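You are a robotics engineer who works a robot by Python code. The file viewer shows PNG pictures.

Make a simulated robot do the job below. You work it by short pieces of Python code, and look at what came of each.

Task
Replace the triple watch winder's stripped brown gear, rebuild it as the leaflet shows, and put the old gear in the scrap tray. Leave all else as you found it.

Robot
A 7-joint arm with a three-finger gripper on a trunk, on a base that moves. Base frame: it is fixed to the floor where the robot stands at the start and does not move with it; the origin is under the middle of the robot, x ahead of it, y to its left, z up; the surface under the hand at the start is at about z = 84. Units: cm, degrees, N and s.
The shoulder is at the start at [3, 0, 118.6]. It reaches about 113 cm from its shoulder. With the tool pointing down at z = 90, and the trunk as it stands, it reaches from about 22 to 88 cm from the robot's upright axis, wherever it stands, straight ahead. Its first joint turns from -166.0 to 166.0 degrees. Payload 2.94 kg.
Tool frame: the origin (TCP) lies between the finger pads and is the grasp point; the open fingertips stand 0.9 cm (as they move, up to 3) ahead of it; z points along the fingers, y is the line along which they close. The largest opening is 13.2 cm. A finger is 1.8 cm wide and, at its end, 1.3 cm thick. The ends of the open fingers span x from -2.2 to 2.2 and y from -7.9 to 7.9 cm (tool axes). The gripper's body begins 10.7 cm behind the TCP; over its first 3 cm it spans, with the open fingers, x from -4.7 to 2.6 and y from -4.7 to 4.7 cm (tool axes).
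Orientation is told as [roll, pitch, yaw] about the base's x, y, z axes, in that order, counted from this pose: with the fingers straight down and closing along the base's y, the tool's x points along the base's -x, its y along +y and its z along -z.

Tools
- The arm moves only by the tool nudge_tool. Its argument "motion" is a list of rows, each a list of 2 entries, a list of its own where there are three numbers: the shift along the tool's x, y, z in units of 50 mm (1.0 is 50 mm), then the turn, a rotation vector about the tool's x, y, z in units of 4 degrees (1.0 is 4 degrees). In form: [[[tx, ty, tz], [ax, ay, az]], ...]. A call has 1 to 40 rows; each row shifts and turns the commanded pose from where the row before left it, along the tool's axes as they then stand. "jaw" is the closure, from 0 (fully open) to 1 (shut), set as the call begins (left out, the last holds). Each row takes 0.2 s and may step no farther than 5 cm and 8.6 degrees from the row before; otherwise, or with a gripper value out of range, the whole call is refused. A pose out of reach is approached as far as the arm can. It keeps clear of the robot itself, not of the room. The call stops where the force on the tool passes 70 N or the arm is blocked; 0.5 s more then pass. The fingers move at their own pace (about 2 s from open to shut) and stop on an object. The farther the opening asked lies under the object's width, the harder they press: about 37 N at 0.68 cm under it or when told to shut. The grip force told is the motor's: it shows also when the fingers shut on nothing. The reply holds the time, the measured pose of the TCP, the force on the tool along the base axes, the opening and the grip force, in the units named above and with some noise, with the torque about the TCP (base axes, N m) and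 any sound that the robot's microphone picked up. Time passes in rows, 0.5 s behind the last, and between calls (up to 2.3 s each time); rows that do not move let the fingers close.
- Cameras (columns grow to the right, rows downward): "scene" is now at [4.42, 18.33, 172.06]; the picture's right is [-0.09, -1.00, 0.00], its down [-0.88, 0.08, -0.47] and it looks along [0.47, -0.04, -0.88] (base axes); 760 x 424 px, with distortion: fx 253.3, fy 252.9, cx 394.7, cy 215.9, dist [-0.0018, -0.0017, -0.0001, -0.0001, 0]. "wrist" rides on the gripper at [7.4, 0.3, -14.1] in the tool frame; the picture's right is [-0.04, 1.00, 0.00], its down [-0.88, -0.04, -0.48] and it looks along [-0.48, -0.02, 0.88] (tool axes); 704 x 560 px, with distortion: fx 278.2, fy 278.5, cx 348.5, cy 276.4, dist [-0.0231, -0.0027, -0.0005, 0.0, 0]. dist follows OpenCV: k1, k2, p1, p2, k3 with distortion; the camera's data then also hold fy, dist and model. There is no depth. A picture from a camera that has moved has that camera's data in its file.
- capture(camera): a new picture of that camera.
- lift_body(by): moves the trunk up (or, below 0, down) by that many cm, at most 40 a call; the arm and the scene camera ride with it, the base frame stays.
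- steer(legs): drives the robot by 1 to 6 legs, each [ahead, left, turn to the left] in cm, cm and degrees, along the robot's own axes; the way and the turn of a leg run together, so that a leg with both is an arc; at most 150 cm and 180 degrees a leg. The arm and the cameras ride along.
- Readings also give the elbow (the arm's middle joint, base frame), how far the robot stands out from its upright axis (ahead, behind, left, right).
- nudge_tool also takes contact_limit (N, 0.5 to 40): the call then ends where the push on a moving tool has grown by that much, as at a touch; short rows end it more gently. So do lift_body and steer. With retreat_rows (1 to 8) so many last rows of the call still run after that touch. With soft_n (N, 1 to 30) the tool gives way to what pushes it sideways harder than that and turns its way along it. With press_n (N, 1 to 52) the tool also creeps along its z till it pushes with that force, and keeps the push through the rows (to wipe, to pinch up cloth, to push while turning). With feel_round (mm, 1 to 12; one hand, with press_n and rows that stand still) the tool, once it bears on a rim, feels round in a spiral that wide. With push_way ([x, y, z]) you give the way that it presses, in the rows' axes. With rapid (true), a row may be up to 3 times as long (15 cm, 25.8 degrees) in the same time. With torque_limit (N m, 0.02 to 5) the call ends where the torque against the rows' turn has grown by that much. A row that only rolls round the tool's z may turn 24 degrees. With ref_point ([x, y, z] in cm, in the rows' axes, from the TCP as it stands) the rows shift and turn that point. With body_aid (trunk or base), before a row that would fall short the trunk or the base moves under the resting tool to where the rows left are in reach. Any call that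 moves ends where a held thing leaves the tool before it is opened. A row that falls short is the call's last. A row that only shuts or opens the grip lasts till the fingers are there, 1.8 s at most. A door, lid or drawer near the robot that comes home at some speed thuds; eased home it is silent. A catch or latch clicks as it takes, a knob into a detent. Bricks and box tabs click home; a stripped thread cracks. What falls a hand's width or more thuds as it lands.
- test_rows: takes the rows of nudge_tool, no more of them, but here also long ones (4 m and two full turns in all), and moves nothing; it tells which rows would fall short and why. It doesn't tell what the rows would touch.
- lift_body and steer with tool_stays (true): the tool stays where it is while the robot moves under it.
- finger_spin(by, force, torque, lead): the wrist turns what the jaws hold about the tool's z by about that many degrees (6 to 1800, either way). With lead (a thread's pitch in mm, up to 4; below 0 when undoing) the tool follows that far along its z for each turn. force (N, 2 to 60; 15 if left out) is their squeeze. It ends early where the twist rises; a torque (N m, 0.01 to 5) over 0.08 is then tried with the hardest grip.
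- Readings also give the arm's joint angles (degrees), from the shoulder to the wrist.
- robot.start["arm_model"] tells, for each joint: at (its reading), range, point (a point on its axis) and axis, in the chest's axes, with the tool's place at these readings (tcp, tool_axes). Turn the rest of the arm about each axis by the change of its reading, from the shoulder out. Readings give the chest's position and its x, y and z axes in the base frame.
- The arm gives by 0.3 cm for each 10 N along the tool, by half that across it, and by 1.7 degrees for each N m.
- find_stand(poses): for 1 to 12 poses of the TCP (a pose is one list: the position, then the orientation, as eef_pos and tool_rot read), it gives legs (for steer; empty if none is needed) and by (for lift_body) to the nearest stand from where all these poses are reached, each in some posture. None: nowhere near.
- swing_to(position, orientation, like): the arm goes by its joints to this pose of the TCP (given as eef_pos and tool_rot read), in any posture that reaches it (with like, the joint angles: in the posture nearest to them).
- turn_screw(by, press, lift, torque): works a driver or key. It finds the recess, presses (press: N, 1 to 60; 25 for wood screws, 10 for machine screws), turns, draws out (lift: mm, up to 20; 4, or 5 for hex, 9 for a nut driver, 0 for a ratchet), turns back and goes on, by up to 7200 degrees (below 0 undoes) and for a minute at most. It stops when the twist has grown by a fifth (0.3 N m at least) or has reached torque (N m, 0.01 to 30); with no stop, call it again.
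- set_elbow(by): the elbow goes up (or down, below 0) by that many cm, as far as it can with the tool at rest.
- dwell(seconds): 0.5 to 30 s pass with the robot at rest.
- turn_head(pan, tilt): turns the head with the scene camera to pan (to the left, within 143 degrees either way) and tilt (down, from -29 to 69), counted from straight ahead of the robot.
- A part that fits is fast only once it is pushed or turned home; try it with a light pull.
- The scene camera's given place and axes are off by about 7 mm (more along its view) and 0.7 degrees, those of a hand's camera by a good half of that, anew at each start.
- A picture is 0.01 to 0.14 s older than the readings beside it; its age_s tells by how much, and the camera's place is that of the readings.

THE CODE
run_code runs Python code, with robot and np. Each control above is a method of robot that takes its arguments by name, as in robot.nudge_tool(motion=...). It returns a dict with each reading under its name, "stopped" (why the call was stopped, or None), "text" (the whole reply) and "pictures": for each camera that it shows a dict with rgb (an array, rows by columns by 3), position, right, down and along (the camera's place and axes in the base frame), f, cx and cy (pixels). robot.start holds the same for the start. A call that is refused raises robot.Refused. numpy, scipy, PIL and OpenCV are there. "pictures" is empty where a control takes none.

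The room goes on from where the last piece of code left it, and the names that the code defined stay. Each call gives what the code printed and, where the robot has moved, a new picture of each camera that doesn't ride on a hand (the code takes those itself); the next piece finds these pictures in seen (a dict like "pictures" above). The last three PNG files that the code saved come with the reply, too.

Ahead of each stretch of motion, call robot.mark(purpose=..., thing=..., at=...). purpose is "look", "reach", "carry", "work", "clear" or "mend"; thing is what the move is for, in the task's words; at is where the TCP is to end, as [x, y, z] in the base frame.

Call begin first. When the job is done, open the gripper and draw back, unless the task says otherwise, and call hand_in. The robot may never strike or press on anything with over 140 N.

Request:
begin()

```text
The code runs in /workdir/runs/start0.
clock: 0.0
eef_pos: [46.85, -16.92, 106.78]
tool_rot: [0.0, 0.1, 0.1]
contact_force: [0.2, -0.1, -0.2]
moment: [0.04, 0.0, 0.0]
grip_width: 13.17
grip_force: 0.0
joint angles: [21.3, 1.1, 24.6, 108.0, 0.1, 46.2, -21.4]
elbow: [15.85, -5.02, 159.06]
trunk travel left (down, up): [-25.0, 29.0]
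robot x, y, heading: [-0.03, -0.2, 0.1]
stands out: [53.2, 27.0, 27.2, 27.0]
chest position: [0.42, -0.11, 118.53]
chest axes: [[1.0, 0.0, -0.0034], [0.0, 1.0, 0.0002], [0.0034, -0.0002, 1.0]]
head pan, tilt: [-5.4, 61.7]
at 0 s; pictures: scene
```

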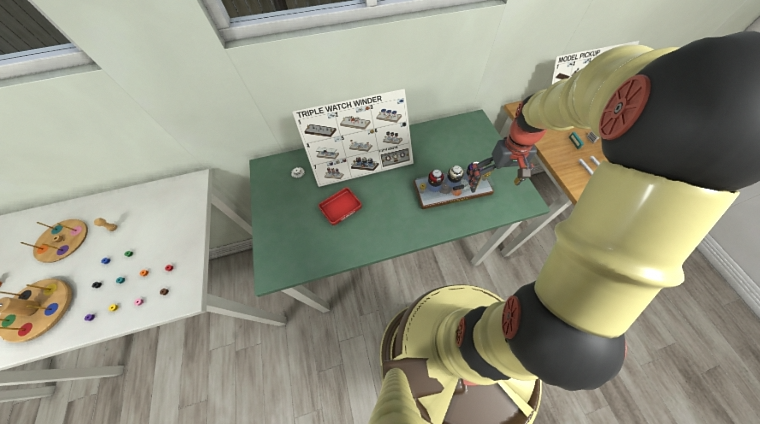

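```python
from PIL import Image
import cv2, json
print(robot.start.keys())
print({k:v for k,v in robot.start.items() if k not in('pictures','text')})
s=robot.capture(camera='scene'); w=robot.capture(camera='wrist')
print(s['text']); print(w['text'])
S=s['pictures']['scene']; W=w['pictures']['wrist']
print({k:v for k,v in S.items() if k!='rgb'}); print({k:v for k,v in W.items() if k!='rgb'})
Image.fromarray(W['rgb']).save('w0.png')
im=Image.fromarray(S['rgb']).crop((270,70,560,250)).resize((1450,900),Image.LANCZOS); im.save('s0.png')
```

```text
dict_keys(['stopped', 'text', 'clock', 'eef_pos', 'tool_rot', 'contact_force', 'moment', 'grip_width', 'grip_force', 'joint angles', 'elbow', 'trunk travel left (down, up)', 'robot x, y, heading', 'stands out', 'chest position', 'chest axes', 'head pan, tilt', 'pictures', 'arm_model'])
{'stopped': None, 'clock': 0.0, 'eef_pos': [46.85, -16.92, 106.78], 'tool_rot': [0.0, 0.1, 0.1], 'contact_force': [0.2, -0.1, -0.2], 'moment': [0.04, 0.0, 0.0], 'grip_width': 13.17, 'grip_force': 0.0, 'joint angles': [21.3, 1.1, 24.6, 108.0, 0.1, 46.2, -21.4], 'elbow': [15.85, -5.02, 159.06], 'trunk travel left (down, up)': [-25.0, 29.0], 'robot x, y, heading': [-0.03, -0.2, 0.1], 'stands out': [53.2, 27.0, 27.2, 27.0], 'chest position': [0.42, -0.11, 118.53], 'chest axes': [[1.0, 0.0, -0.0034], [0.0, 1.0, 0.0002], [0.0034, -0.0002, 1.0]], 'head pan, tilt': [-5.4, 61.7], 'arm_model': {'at': [21.31, 1.12, 24.57, 107.98, 0.06, 46.2, -21.36], 'range': [[-164.0, 164.0], [-84.0, 118.0], [-26.0, 95.0], [2.0, 147.0], [-164.0, 164.0], [-115.0, 115.0], [-172.0, 172.0]], 'point': [[2.65, 0.02, -17.68], [2.59, 0.02, 0.12], [2.92, -0.13, 22.47], [15.38, -5.02, 40.86], [26.98, -9.53, 34.79], [45.96, -16.92, 15.47], [46.0, -16.92, 8.47]], 'axis': [[0.0034, -0.0002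, -1.0], [0.3635, 0.9316, 0.0011], [0.3635, 0.9316, 0.0011], [0.3635, 0.9316, 0.0011], [0.6762, -0.263, -0.6881], [0.3642, 0.9313, 0.0019], [0.0059, -0.0003, -1.0]], 'slides': [False, False, False, False, False, False, False], 'tcp': [46.12, -16.92, -11.33], 'tool_axes': [[-1.0, 0.0, -0.0059], [0.0, 1.0, -0.0003], [0.0059, -0.0003, -1.0]]}}
taken
taken
{'position': array([  4.42,  18.33, 172.06]), 'right': array([-9.360e-02, -9.956e-01,  1.000e-04]), 'down': array([-0.878 ,  0.0825, -0.4715]), 'along': array([ 0.4694, -0.0443, -0.8819]), 'f': 253.3, 'cx': 394.7, 'cy': 215.9, 'fy': 252.9, 'dist': array([-0.0018, -0.0017, -0.0001, -0.0001,  0.    ]), 'model': 'radial', 'age_s': 0.04}
{'position': array([ 39.47, -16.64, 120.83]), 'right': array([ 4.380e-02,  9.991e-01, -2.000e-04]), 'down': array([ 0.8791, -0.0385,  0.4751]), 'along': array([ 0.4747, -0.0209, -0.8799]), 'f': 278.2, 'cx': 348.5, 'cy': 276.4, 'fy': 278.5, 'dist': array([-0.0231, -0.0027, -0.0005,  0.    ,  0.    ]), 'model': 'radial', 'age_s': 0.032}
at 0 s; pictures: w0.png, s0.png
```

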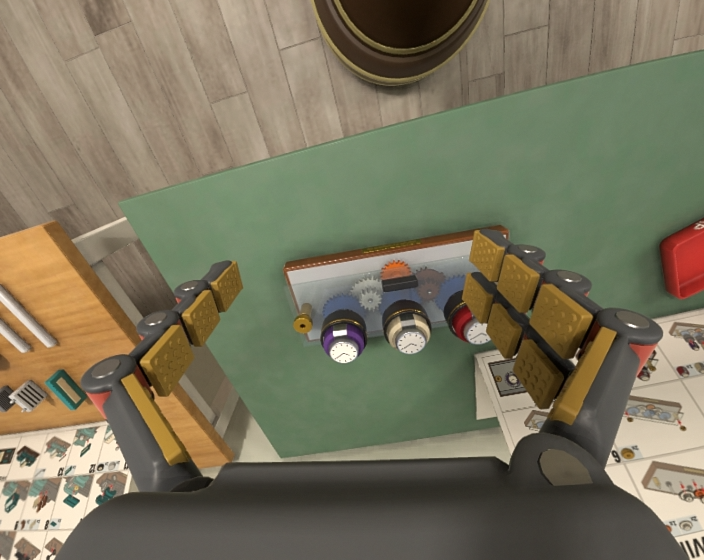

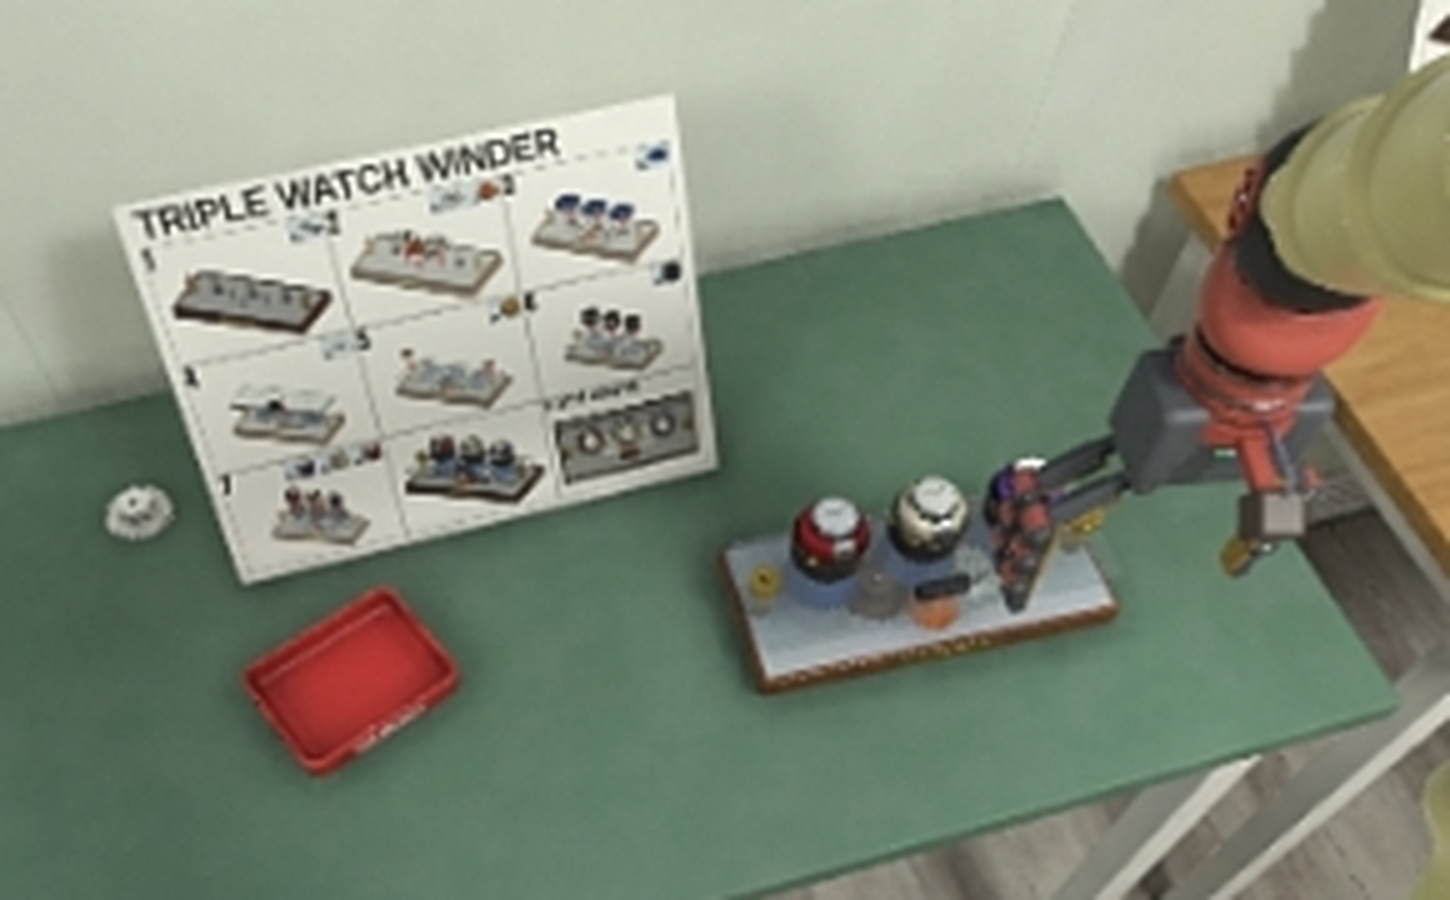

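```python
from scipy.spatial.transform import Rotation as Rot
def ray(P,u,v):
    K=np.array([[P['f'],0,P['cx']],[0,P['fy'],P['cy']],[0,0,1]])
    p=cv2.undistortPoints(np.array([[[u,v]]],float),K,np.array(P['dist'],float))[0,0]
    d=P['right']*p[0]+P['down']*p[1]+P['along']
    return d/np.linalg.norm(d)
def onz(P,u,v,z):
    d=ray(P,u,v); t=(z-P['position'][2])/d[2]; return P['position']+t*d
def proj(P,X):
    X=np.atleast_2d(np.array(X,float))-P['position']
    c=np.stack([X@P['right'],X@P['down'],X@P['along']],1)
    K=np.array([[P['f'],0,P['cx']],[0,P['fy'],P['cy']],[0,0,1]])
    return cv2.projectPoints(c,np.zeros(3),np.zeros(3),K,np.array(P['dist'],float))[0][:,0]
def tri(obs):
    A=np.zeros((3,3));b=np.zeros(3)
    for P,u,v in obs:
        d=ray(P,u,v);M=np.eye(3)-np.outer(d,d);A+=M;b+=M@P['position']
    X=np.linalg.solve(A,b)
    res=[np.linalg.norm(np.cross(X-P['position'],ray(P,u,v))) for P,u,v in obs]
    return X,np.round(res,2)
def crop(P,box,k,name,grid=0,rot=False):
    im=Image.fromarray(P['rgb']).crop(box); im=im.resize((im.width*k,im.height*k),Image.BICUBIC)
    if grid:
        from PIL import ImageDraw
        d=ImageDraw.Draw(im)
        for u in range((box[0]//grid+1)*grid,box[2],grid):
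            x=(u-box[0]+.5)*k; d.line([x,0,x,8],fill='yellow'); d.text((x+2,8),str(u),fill='yellow')
        for v in range((box[1]//grid+1)*grid,box[3],grid):
            y=(v-box[1]+.5)*k; d.line([0,y,8,y],fill='yellow'); d.text((10,y-5),str(v),fill='yellow')
    if rot: im=im.rotate(180)
    im.save(name)
S0,W0=S,W
crop(W0,(270,215,520,385),6,'a.png',10)
crop(S0,(405,150,505,220),14,'b.png',10)
print(tri([(W0,343.5,350),(S0,474,163)]))
print(tri([(W0,411,341),(S0,456.5,169)]))
print(tri([(W0,477,333),(S0,437.3,173.5)]))
print(tri([(W0,303,325),(S0,486.5,174)]))
print(tri([(W0,286,265),(S0,493.5,191)]))
print(tri([(W0,507,228),(S0,422.5,206)]))
print(tri([(W0,121,203),(S0,549,211)]))
for n,(u,v) in dict(spare=(297.5,172),tray=(340,206),l1=(319,186),l2=(413.5,163.5),t1=(257,295),t2=(549,211),t3=(482,109),t4=(249,160)).items(): print(n,onz(S0,u,v,84))
```

```text
(array([ 65.92971094, -18.62122829,  93.66310941]), array([0.75, 0.75]))
(array([ 62.07798057, -10.39049408,  96.21155697]), array([0.42, 0.42]))
(array([60.91472267, -2.91720465, 96.25541283]), array([0.19, 0.19]))
(array([ 62.79700827, -23.81336221,  91.09928979]), array([0.12, 0.12]))
(array([ 54.01142896, -24.40723034,  91.42016032]), array([0.53, 0.53]))
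(array([51.97417529,  2.91611678, 87.70025768]), array([0.59, 0.59]))
(array([ 46.39071005, -45.46281241,  86.60307713]), array([0.13, 0.13]))
spare [76.81557814 53.93632028 84.        ]
tray [57.85780514 35.40970064 84.        ]
l1 [68.49804349 44.28505343 84.        ]
l2 [76.77943745  3.13695135 84.        ]
t1 [25.41104975 63.08145972 84.        ]
t2 [ 47.73974513 -47.56370274  84.        ]
t3 [108.74152108 -36.19912054  84.        ]
t4 [85.66175677 76.14016304 84.        ]
at 0 s; pictures: a.png, b.png
```

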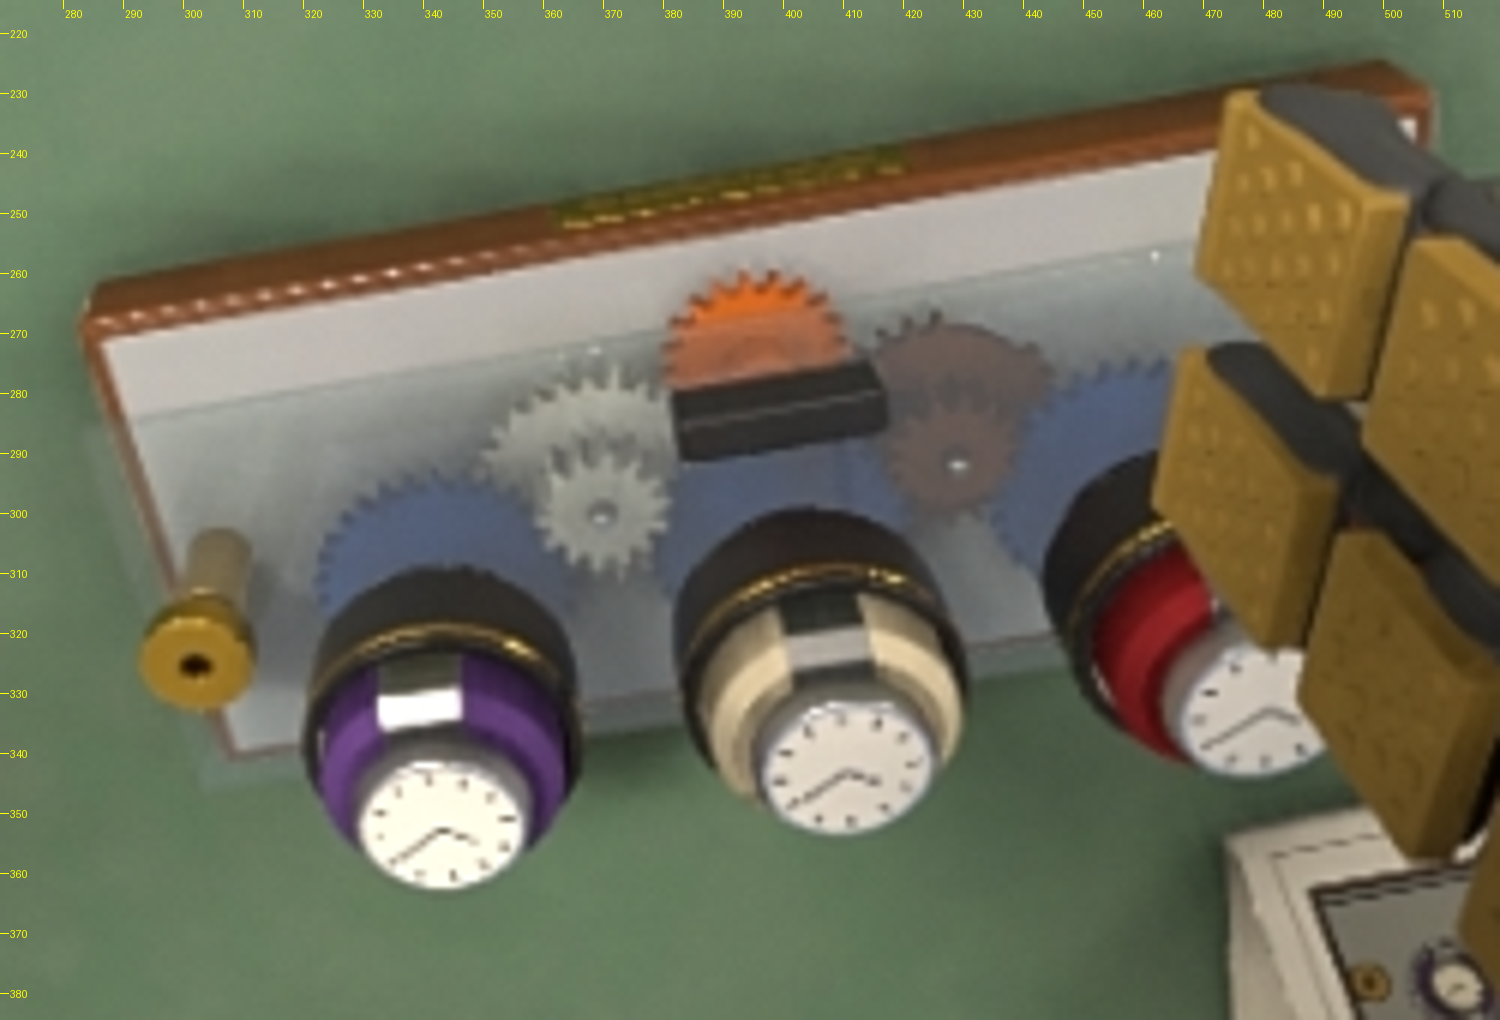

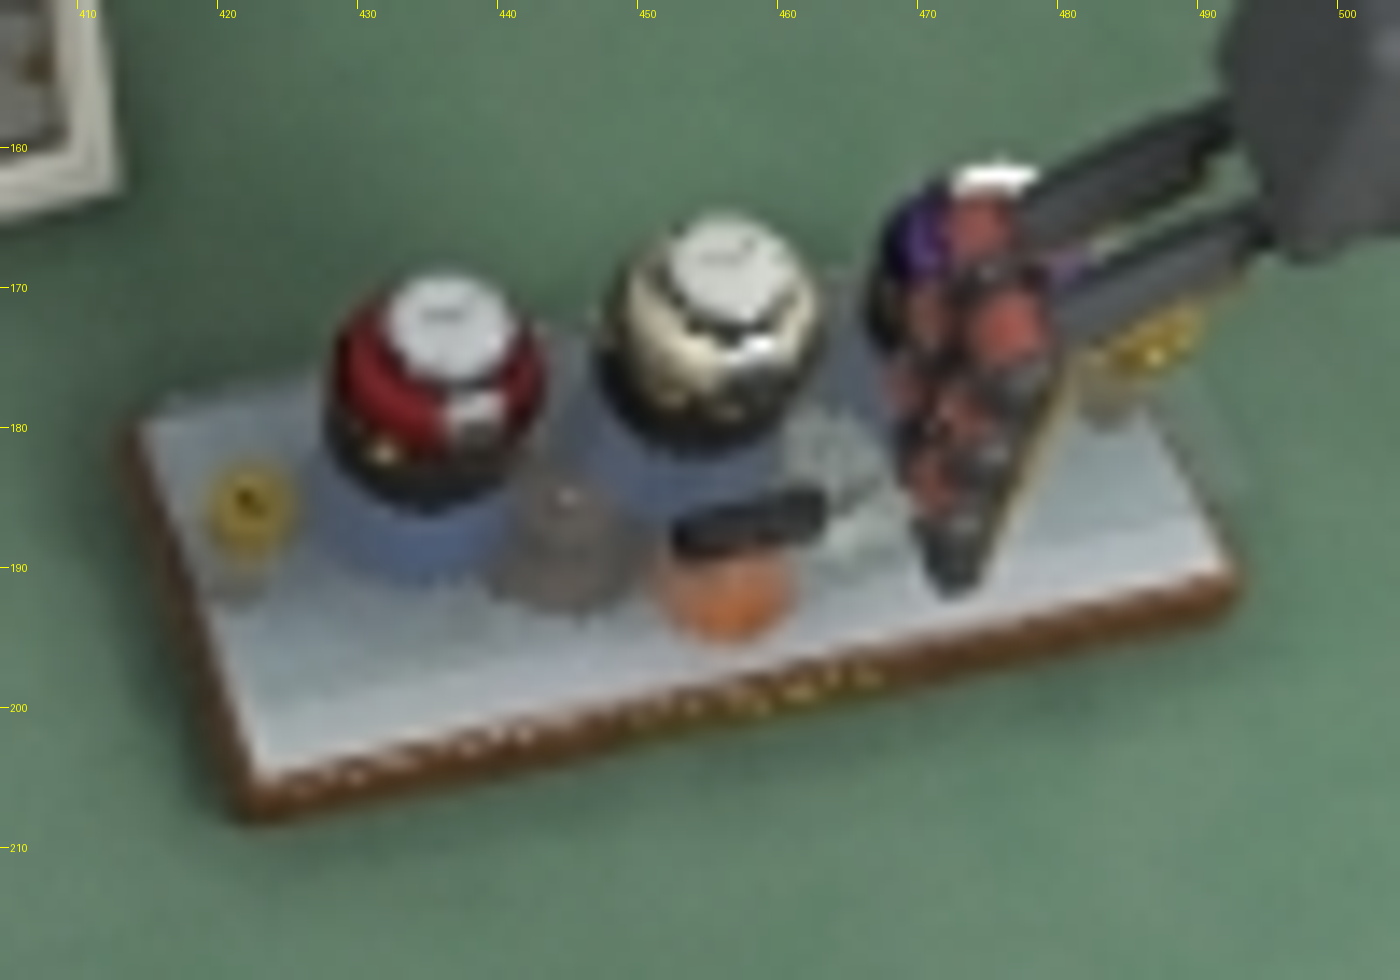

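```python
from scipy.optimize import least_squares
px=np.array([[319,186.3],[413.5,163.5],[404.5,89],[292.5,112]])
def lf(p):
    x,y,a,t,w,h=p
    o=np.array([x,y,85.0]);e=np.array([np.sin(a),-np.cos(a),0]);f=np.array([np.cos(a),np.sin(a),0])
    up=f*np.sin(t)+np.array([0,0,1])*np.cos(t)
    return np.array([o,o+w*e,o+w*e+h*up,o+h*up])
r=least_squares(lambda p:(proj(S0,lf(p))-px).ravel(),[68,44,.2,.3,42,30]);print(r.x,np.degrees(r.x[2:4]),r.fun.round(1));LF=lf(r.x);print(LF.round(1))
R0=np.diag([-1.,1,-1])
def Rm(rpy): return Rot.from_euler('xyz',rpy,degrees=True).as_matrix()@R0
def rpy(R): return Rot.from_matrix(R@R0.T).as_euler('xyz',degrees=True)
print(robot.find_stand(poses=[[76.8,54,86,0,0,11],[63,-24,90,0,0,11],[58,35,88,0,0,11],[45,0,86,0,0,11],[85,-20,86,0,0,11]]))
crop(S0,(280,80,425,195),9,'a.png',10)
crop(W0,(470,300,704,560),4,'b.png',rot=True)
```

```text
[67.45043669 44.0646189   0.20992701  0.5236156  41.59534161 29.64651015] [12.02793165 30.00096412] [-0.2  0.4 -0.2 -0.3  0.1  0.1  0.2 -0.2]
[[ 67.5  44.1  85. ]
 [ 76.1   3.4  85. ]
 [ 90.6   6.5 110.7]
 [ 81.9  47.2 110.7]]
{'stopped': None, 'text': 'legs: [[15.0, 7.5, 0.0]]\nby: 0.0', 'legs': [[15.0, 7.5, 0.0]], 'by': 0.0, 'pictures': {}}
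at 0 s; pictures: scene, a.png, b.png
```

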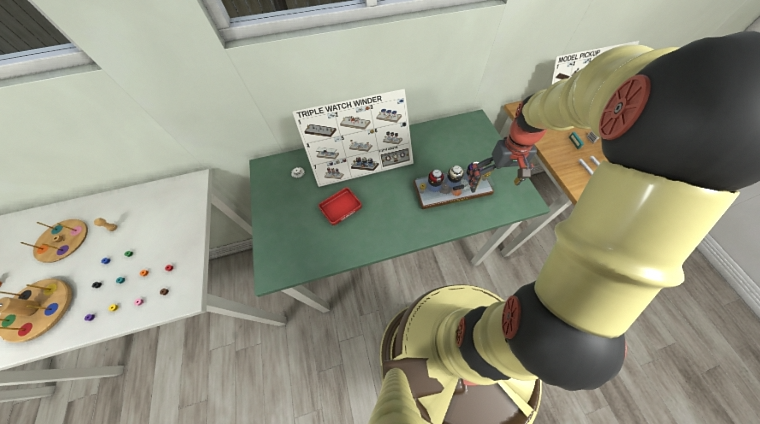

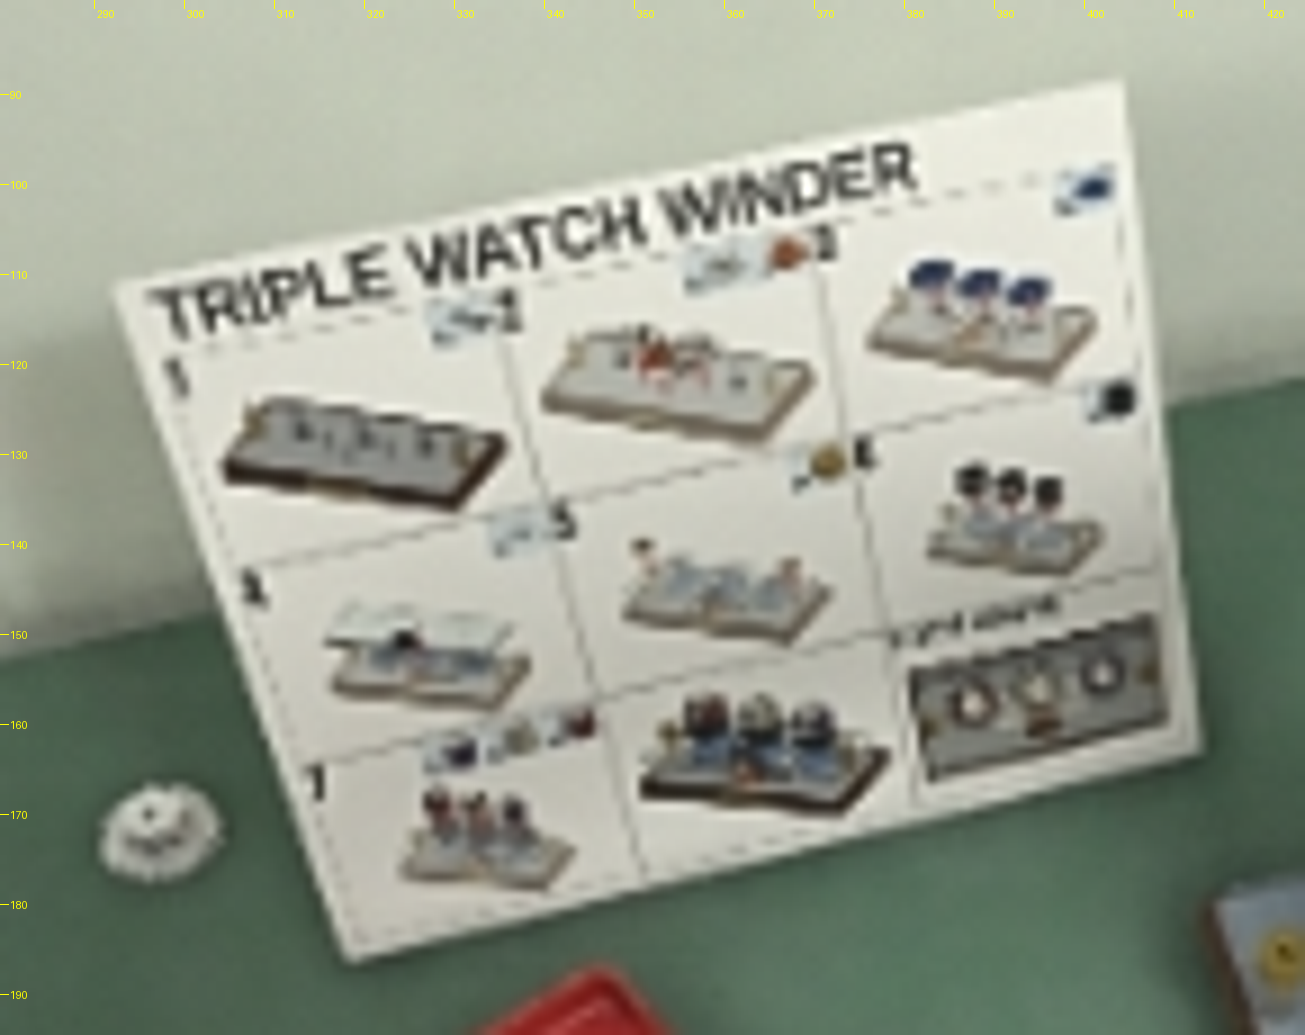

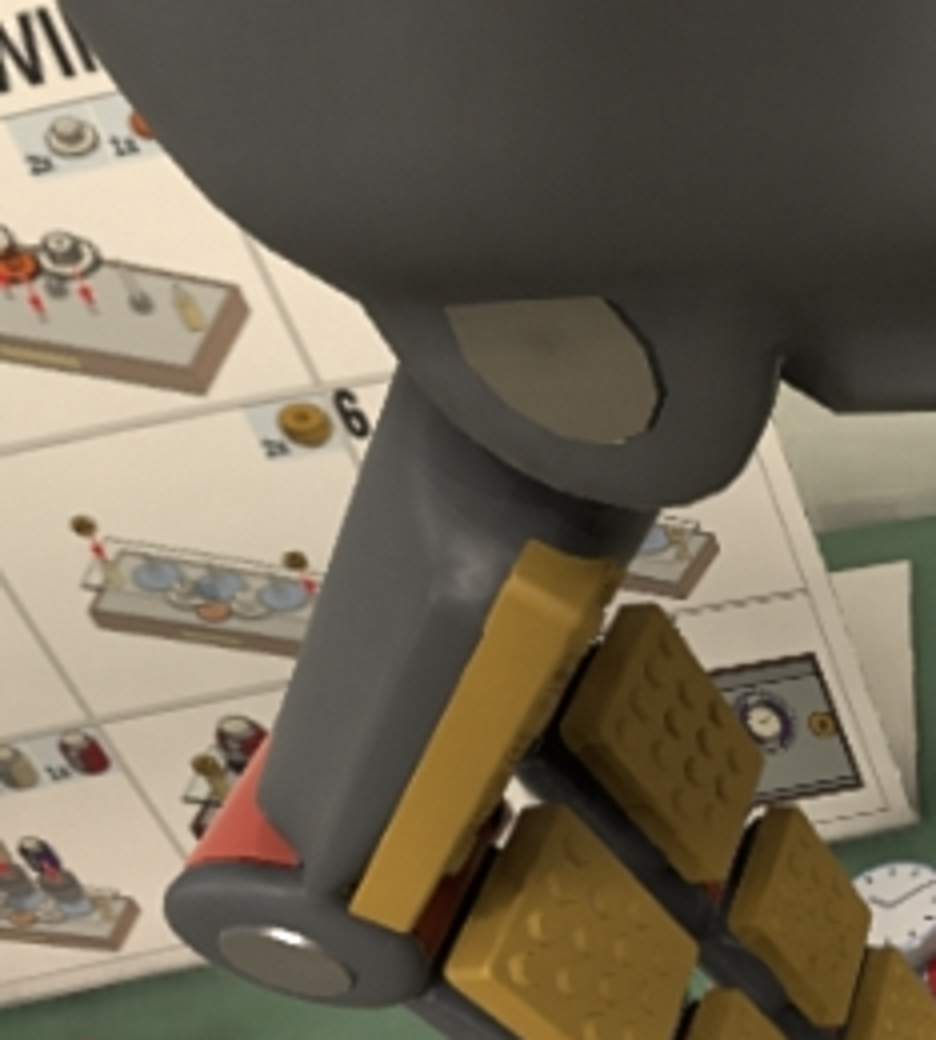

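```python
LOG=[]
def show(r,keys=('eef_pos','tool_rot','contact_force','moment','grip_width','grip_force','stopped')):
    print({k:r.get(k) for k in keys})
cur={'r':robot.start}
def upd(r):
    cur['r']=r; LOG.append(r.get('text')); return r
PIC={}
def snap(name,cam='wrist'):
    P=robot.capture(camera=cam)['pictures'][cam]
    P=dict(P); P['tcp']=np.array(cur['r']['eef_pos']); P['rot']=np.array(cur['r']['tool_rot']); P['gw']=cur['r']['grip_width']
    PIC[name]=P; return P
W0['tcp']=np.array(robot.start['eef_pos']);W0['rot']=np.array(robot.start['tool_rot']);PIC['W0']=W0;PIC['S0']=S0
robot.mark(purpose='look',thing='leaflet',at=[53,-1,106.8])
r=upd(robot.steer(legs=[[6,16,0]])); print(r['text'])
W1=snap('W1'); S1=snap('S1','scene')
Image.fromarray(W1['rgb']).save('w.png')
```

```text
clock: 1.9
eef_pos: [52.8, -1.01, 106.77]
tool_rot: [0.0, 0.2, 0.2]
contact_force: [-0.3, 0.5, -0.1]
moment: [0.0, 0.0, 0.01]
grip_width: 13.17
grip_force: 0.0
joint angles: [21.2, 1.2, 24.6, 107.9, 0.0, 46.3, -21.2]
elbow: [21.68, 10.91, 159.41]
trunk travel left (down, up): [-25.0, 29.0]
robot x, y, heading: [5.53, 15.66, -0.0]
stands out: [53.3, 28.9, 27.3, 27.0]
chest position: [6.35, 15.93, 118.54]
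chest axes: [[1.0, 0.0022, -0.0038], [-0.0022, 1.0, -0.0005], [0.0038, 0.0005, 1.0]]
head pan, tilt: [-5.4, 61.7]
at 2 s; pictures: scene, w.png
```

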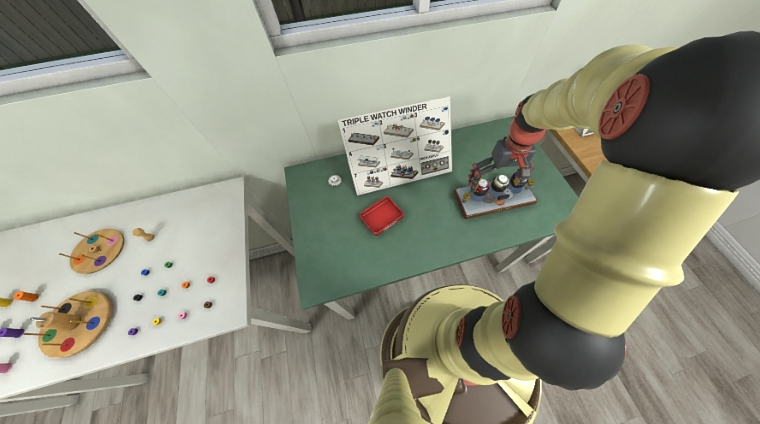

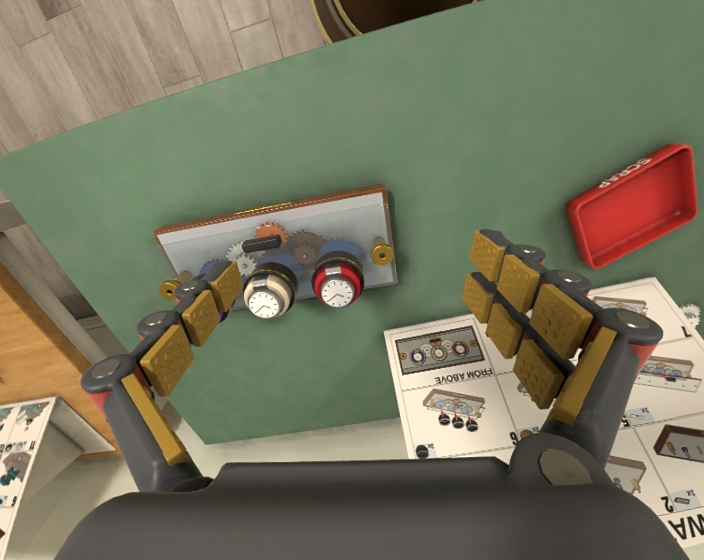

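```python
crop(W1,(150,175,410,330),6,'a.png',10)
crop(W1,(375,305,510,465),7,'b.png',rot=True)
print({k:v for k,v in W1.items() if k!='rgb'})
# camera in tool frame
def camtool(P):
    R=Rm(P['rot']); Rc=np.stack([P['right'],P['down'],P['along']],1)
    return R.T@(P['position']-P['tcp']), R.T@Rc
print(camtool(W0)); print(camtool(W1))
CT,CR=camtool(W1)
def fakecam(p,R):
    P=dict(W1); P['position']=np.array(p)+R@CT; M=R@CR; P['right'],P['down'],P['along']=M.T; return P
def Ryp(yaw,pitch): return Rot.from_euler('z',yaw,degrees=True).as_matrix()@Rot.from_euler('y',pitch,degrees=True).as_matrix()@R0
imgs=[]
for p,pit in [([70,23.5,113],-50),([72,23.8,115],-55),([68,23,110],-45),([75,24.5,116],-50)]:
    R=Ryp(12,pit);P=fakecam(p,R);q=proj(P,LF)
    n=np.cross(LF[1]-LF[0],LF[3]-LF[0]);n/=np.linalg.norm(n)
    print(p,pit,P['position'].round(1),q.round(0).tolist(),(np.array(p)-LF[0])@n)
    im=W1['rgb'].copy();cv2.polylines(im,[q.astype(np.int32)],True,(255,0,255),2);imgs.append(im)
Image.fromarray(np.vstack([np.hstack(imgs[:2]),np.hstack(imgs[2:])])).save('c.png')
```

```text
{'position': array([ 45.46,  -0.47, 120.91]), 'right': array([ 4.200e-02,  9.992e-01, -7.000e-04]), 'down': array([ 0.88  , -0.0366,  0.4734]), 'along': array([ 0.473 , -0.0205, -0.8809]), 'f': 278.2, 'cx': 348.5, 'cy': 276.4, 'fy': 278.5, 'dist': array([-0.0231, -0.0027, -0.0005,  0.    ,  0.    ]), 'model': 'radial', 'age_s': 0.035, 'tcp': array([ 52.8 ,  -1.01, 106.77]), 'rot': array([0. , 0.2, 0.2]), 'gw': 13.17}
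(array([  7.40401069,   0.2928801 , -14.03709895]), array([[-4.55439706e-02, -8.78200922e-01, -4.76197791e-01],
       [ 9.99022033e-01, -4.00342595e-02, -2.17284755e-02],
       [ 1.20511000e-04, -4.76633475e-01,  8.79070217e-01]]))
(array([  7.38738344,   0.56561809, -14.11429921]), array([[-4.54897693e-02, -8.78209046e-01, -4.75997594e-01],
       [ 9.99047305e-01, -3.96715503e-02, -2.21509532e-02],
       [ 5.41214370e-04, -4.76468424e-01,  8.79243815e-01]]))
[70, 23.5, 113] -50 [ 54.7  20.8 116.4] [[571.0, -44.0], [106.0, -15.0], [176.0, 290.0], [527.0, 276.0]] 15.552171758785267
[72, 23.8, 115] -55 [ 56.4  21.1 117. ] [[601.0, -126.0], [70.0, -92.0], [166.0, 259.0], [536.0, 243.0]] 14.804051378790877
[68, 23, 110] -45 [ 53.   20.4 114.8] [[550.0, 32.0], [134.0, 57.0], [183.0, 329.0], [524.0, 317.0]] 15.836371164637782
[75, 24.5, 116] -50 [ 59.7  21.8 119.4] [[599.0, -141.0], [69.0, -107.0], [149.0, 254.0], [552.0, 237.0]] 12.63672466560033
at 2 s; pictures: a.png, b.png, c.png
```

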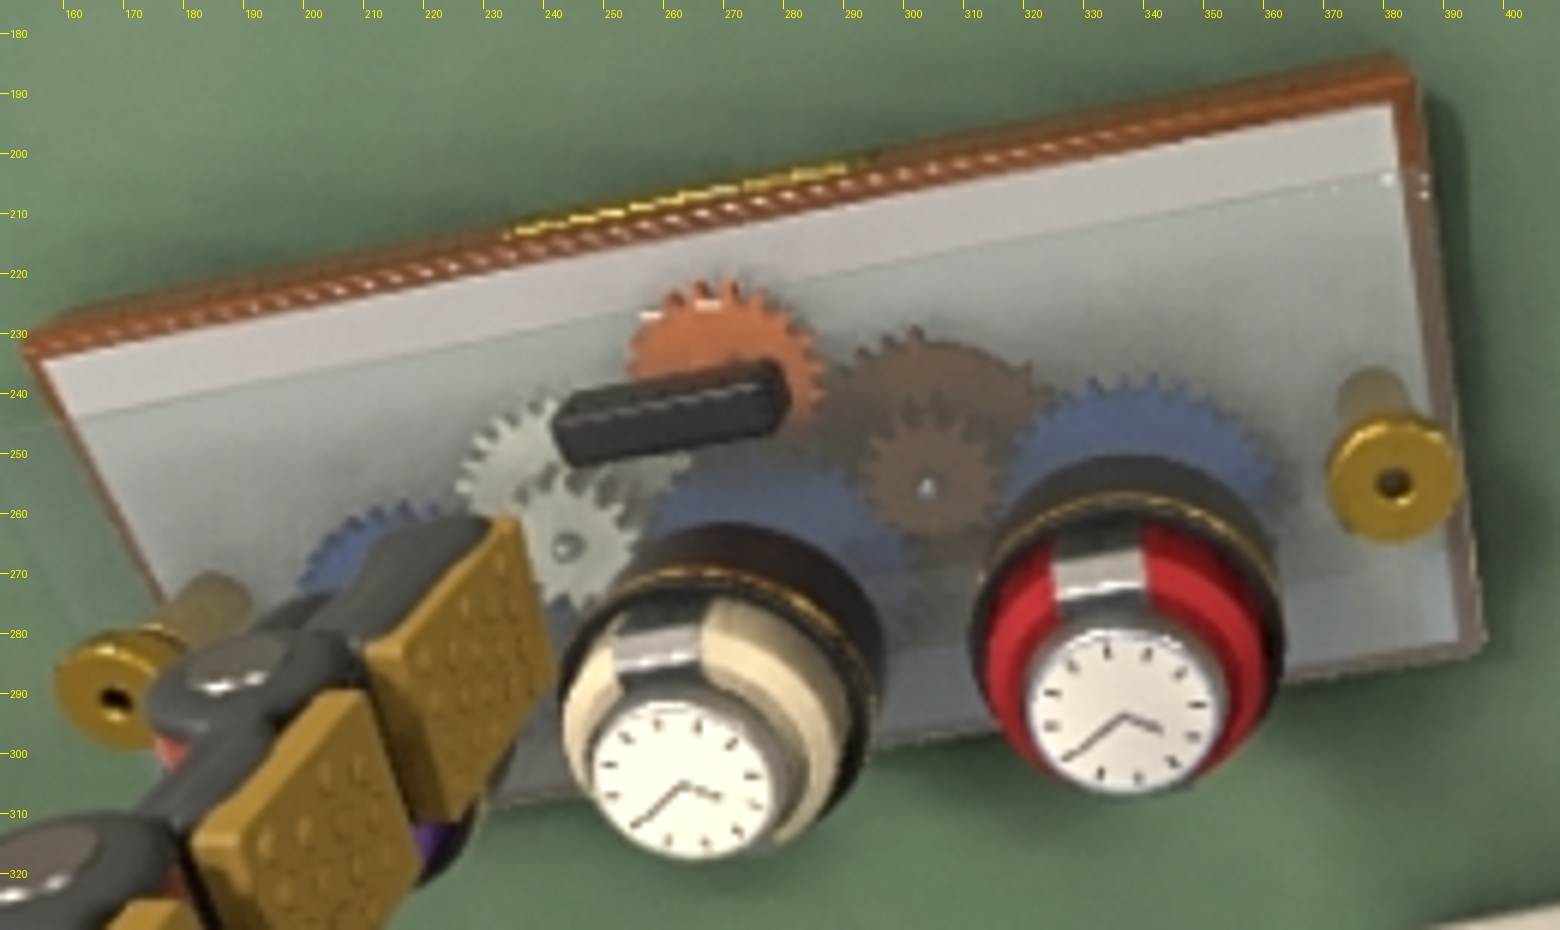

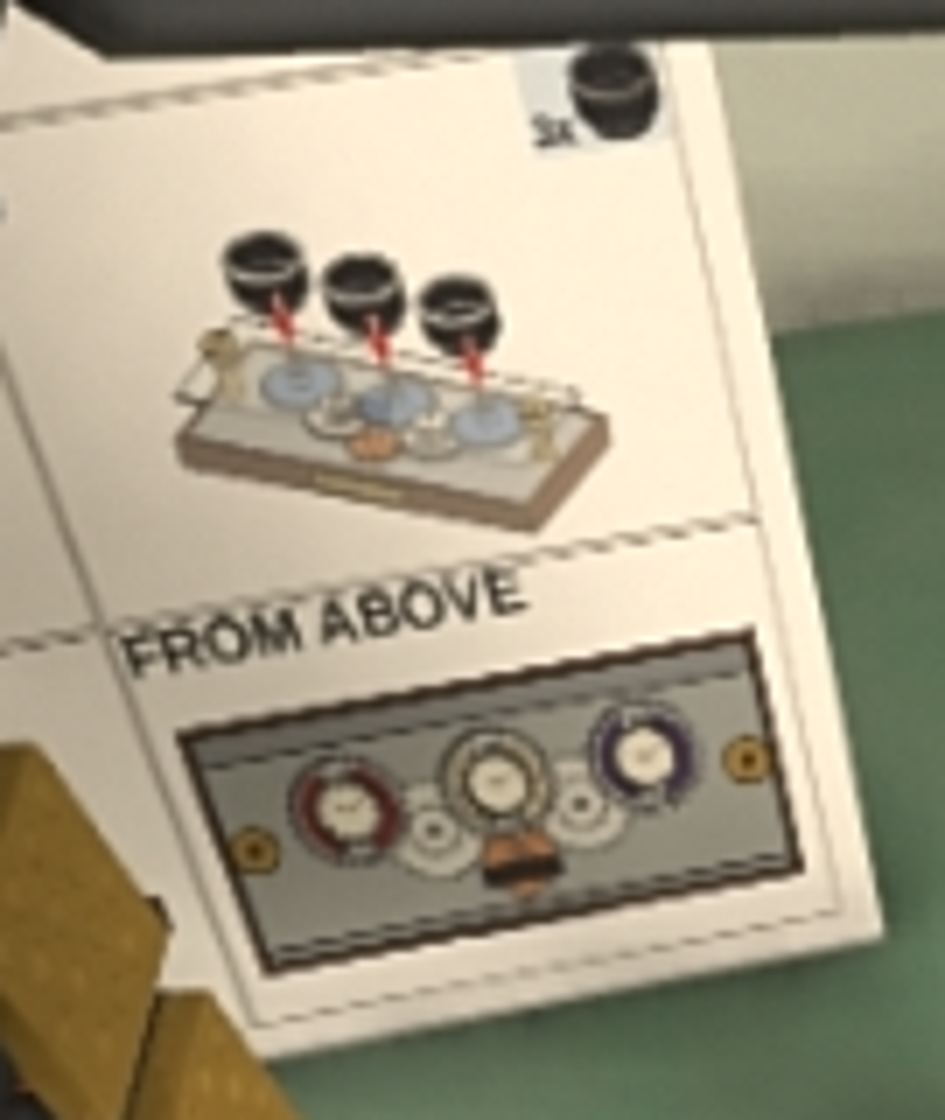

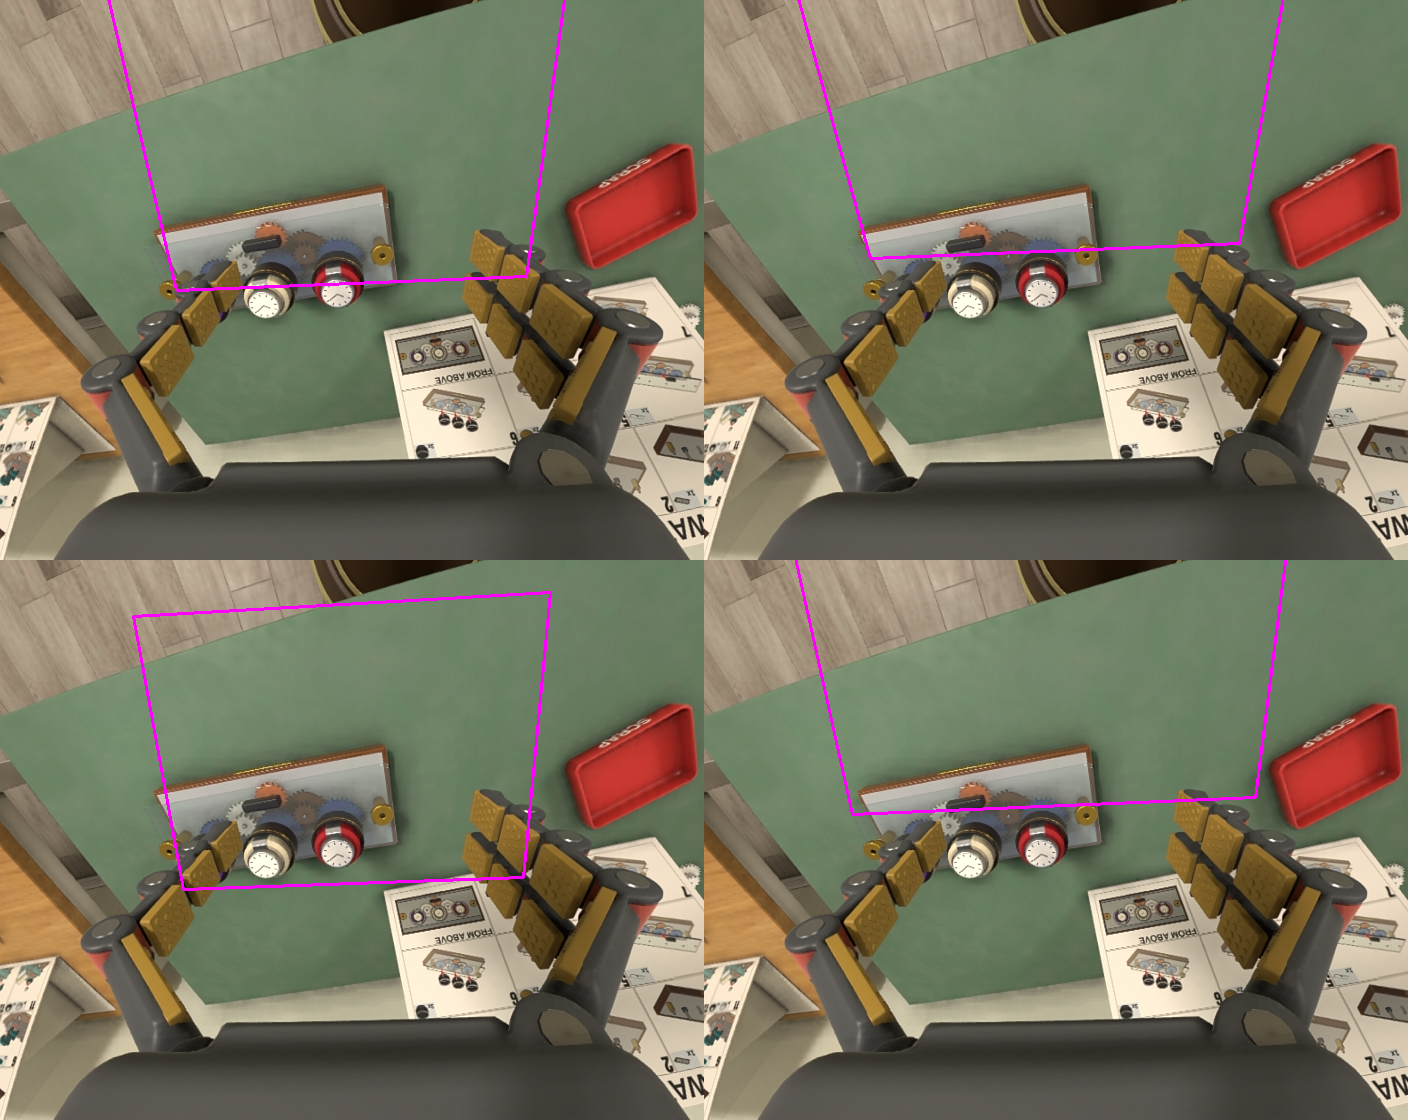

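```python
for i in range(5):
    c=robot.capture(camera='wrist');P=c['pictures']['wrist'];print(P['position'],P['right'],P['along'])
print(c.keys())
from scipy.spatial.transform import Slerp
from scipy.ndimage import gaussian_filter1d
def gen(p0,R0_,wps,v=20.,w=38.,acc=45.,blend=2.0,vend=None):
    """waypoints [(pos,R),...] -> list of poses at 0.2 s, with rounded corners and eased ends"""
    ps=[np.array(p0,float)]+[np.array(p,float) for p,_ in wps]; Rs=[R0_]+[R for _,R in wps]
    seg=[max(np.linalg.norm(ps[i+1]-ps[i]),np.degrees(Rot.from_matrix(Rs[i].T@Rs[i+1]).magnitude())*v/w,1e-3) for i in range(len(wps))]
    s=np.concatenate([[0],np.cumsum(seg)]);L=s[-1]
    n=max(int(L/0.02),20);ss=np.linspace(0,L,n+1)
    X=np.stack([np.interp(ss,s,[p[k] for p in ps]) for k in range(3)],1)
    if len(wps)>1 and blend>0:
        m=min(int(blend/(L/n)),n//2)
        if m>1:
            Xe=np.vstack([2*X[0]-X[m:0:-1],X,2*X[-1]-X[-2:-m-2:-1]]);k=np.ones(2*m+1)/(2*m+1)
            X=np.stack([np.convolve(Xe[:,j],k,'valid') for j in range(3)],1)
    sl=Slerp(s,Rot.from_matrix(np.array(Rs)))
    sm=(ss[1:]+ss[:-1])/2
    vv=np.minimum(v,np.minimum(np.sqrt(2*acc*sm),np.sqrt(2*acc*0.6*(L-sm))))
    t=np.concatenate([[0],np.cumsum(np.diff(ss)/vv)])
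    N=max(int(np.ceil(t[-1]/0.2)),1)
    so=np.interp(np.linspace(0,t[-1],N+1)[1:],t,ss)
    return [(np.array([np.interp(x,ss,X[:,k]) for k in range(3)]),sl(min(x,L)).as_matrix()) for x in so]
def torows(p,R,poses):
    rows=[]
    for q,Q in poses:
        rows.append([(R.T@(q-p)/5).tolist(),(np.degrees(Rot.from_matrix(R.T@Q).as_rotvec())/4).tolist()]);p,R=q,Q
    return rows
Rl=Ryp(12,-42);pl=np.array([69.5,23.3,109.])
print(proj(fakecam(pl,Rl),LF).round())
p0=np.array(cur['r']['eef_pos']);Rc=Rm(cur['r']['tool_rot'])
rows=torows(p0,Rc,gen(p0,Rc,[(pl,Rl)]));print(len(rows));print(robot.test_rows(motion=rows)['text'])
```

```text
[ 45.46  -0.47 120.91] [ 4.200e-02  9.992e-01 -7.000e-04] [ 0.473  -0.0205 -0.8809]
[ 45.46  -0.47 120.91] [ 4.200e-02  9.992e-01 -7.000e-04] [ 0.473  -0.0205 -0.8809]
[ 45.46  -0.47 120.91] [ 4.200e-02  9.992e-01 -7.000e-04] [ 0.473  -0.0205 -0.8809]
[ 45.46  -0.47 120.91] [ 4.200e-02  9.992e-01 -7.000e-04] [ 0.473  -0.0205 -0.8809]
[ 45.46  -0.47 120.91] [ 4.200e-02  9.992e-01 -7.000e-04] [ 0.473  -0.0205 -0.8809]
dict_keys(['stopped', 'text', 'taken', 'pictures'])
[[556.  37.]
 [129.  62.]
 [173. 344.]
 [535. 332.]]
11
every row is in reach
at 2 s; pictures: scene
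```

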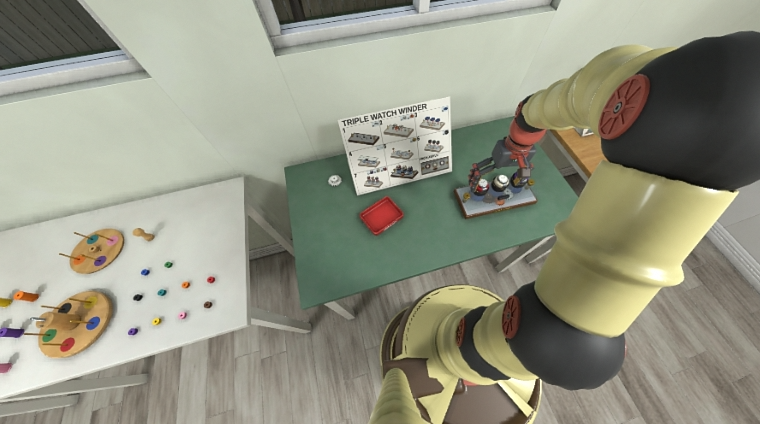

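```python
Rl=Ryp(12,-46);pl=np.array([68.8,23.1,111.2])
print(proj(fakecam(pl,Rl),LF).round())
rows=torows(p0,Rc,gen(p0,Rc,[(pl,Rl)]))
robot.mark(purpose='look',thing='leaflet',at=pl.tolist())
r=upd(robot.nudge_tool(motion=rows)); print(r['text'])
W2=snap('W2'); print(camtool(W2))
crop(W2,(100,0,600,330),3,'a.png',rot=True)
```

```text
[[556.  10.]
 [128.  35.]
 [182. 316.]
 [526. 303.]]
clock: 4.6
eef_pos: [68.73, 23.25, 111.22]
tool_rot: [-0.2, -46.3, 11.7]
contact_force: [-0.2, -0.9, 0.9]
moment: [0.0, 0.04, 0.0]
grip_width: 13.17
grip_force: 0.1
joint angles: [-4.6, -27.5, 65.3, 92.7, 55.6, 5.9, -60.3]
elbow: [15.58, 16.41, 153.63]
joints allow a turn about the tool's z of: [330.0, -150.0]
trunk travel left (down, up): [-25.0, 29.0]
robot x, y, heading: [5.52, 15.64, -0.0]
stands out: [65.7, 28.9, 27.5, 27.0]
chest position: [6.15, 15.91, 118.56]
chest axes: [[1.0, 0.002, -0.0027], [-0.002, 1.0, -0.0012], [0.0027, 0.0012, 1.0]]
head pan, tilt: [-5.4, 61.7]
(array([  7.38200594,   0.2882762 , -14.09458708]), array([[-4.04976995e-02, -8.79220558e-01, -4.74550415e-01],
       [ 9.99229901e-01, -3.58935636e-02, -1.88870340e-02],
       [-3.34742463e-04, -4.74998140e-01,  8.80082634e-01]]))
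at 5 s; pictures: scene, a.png
```

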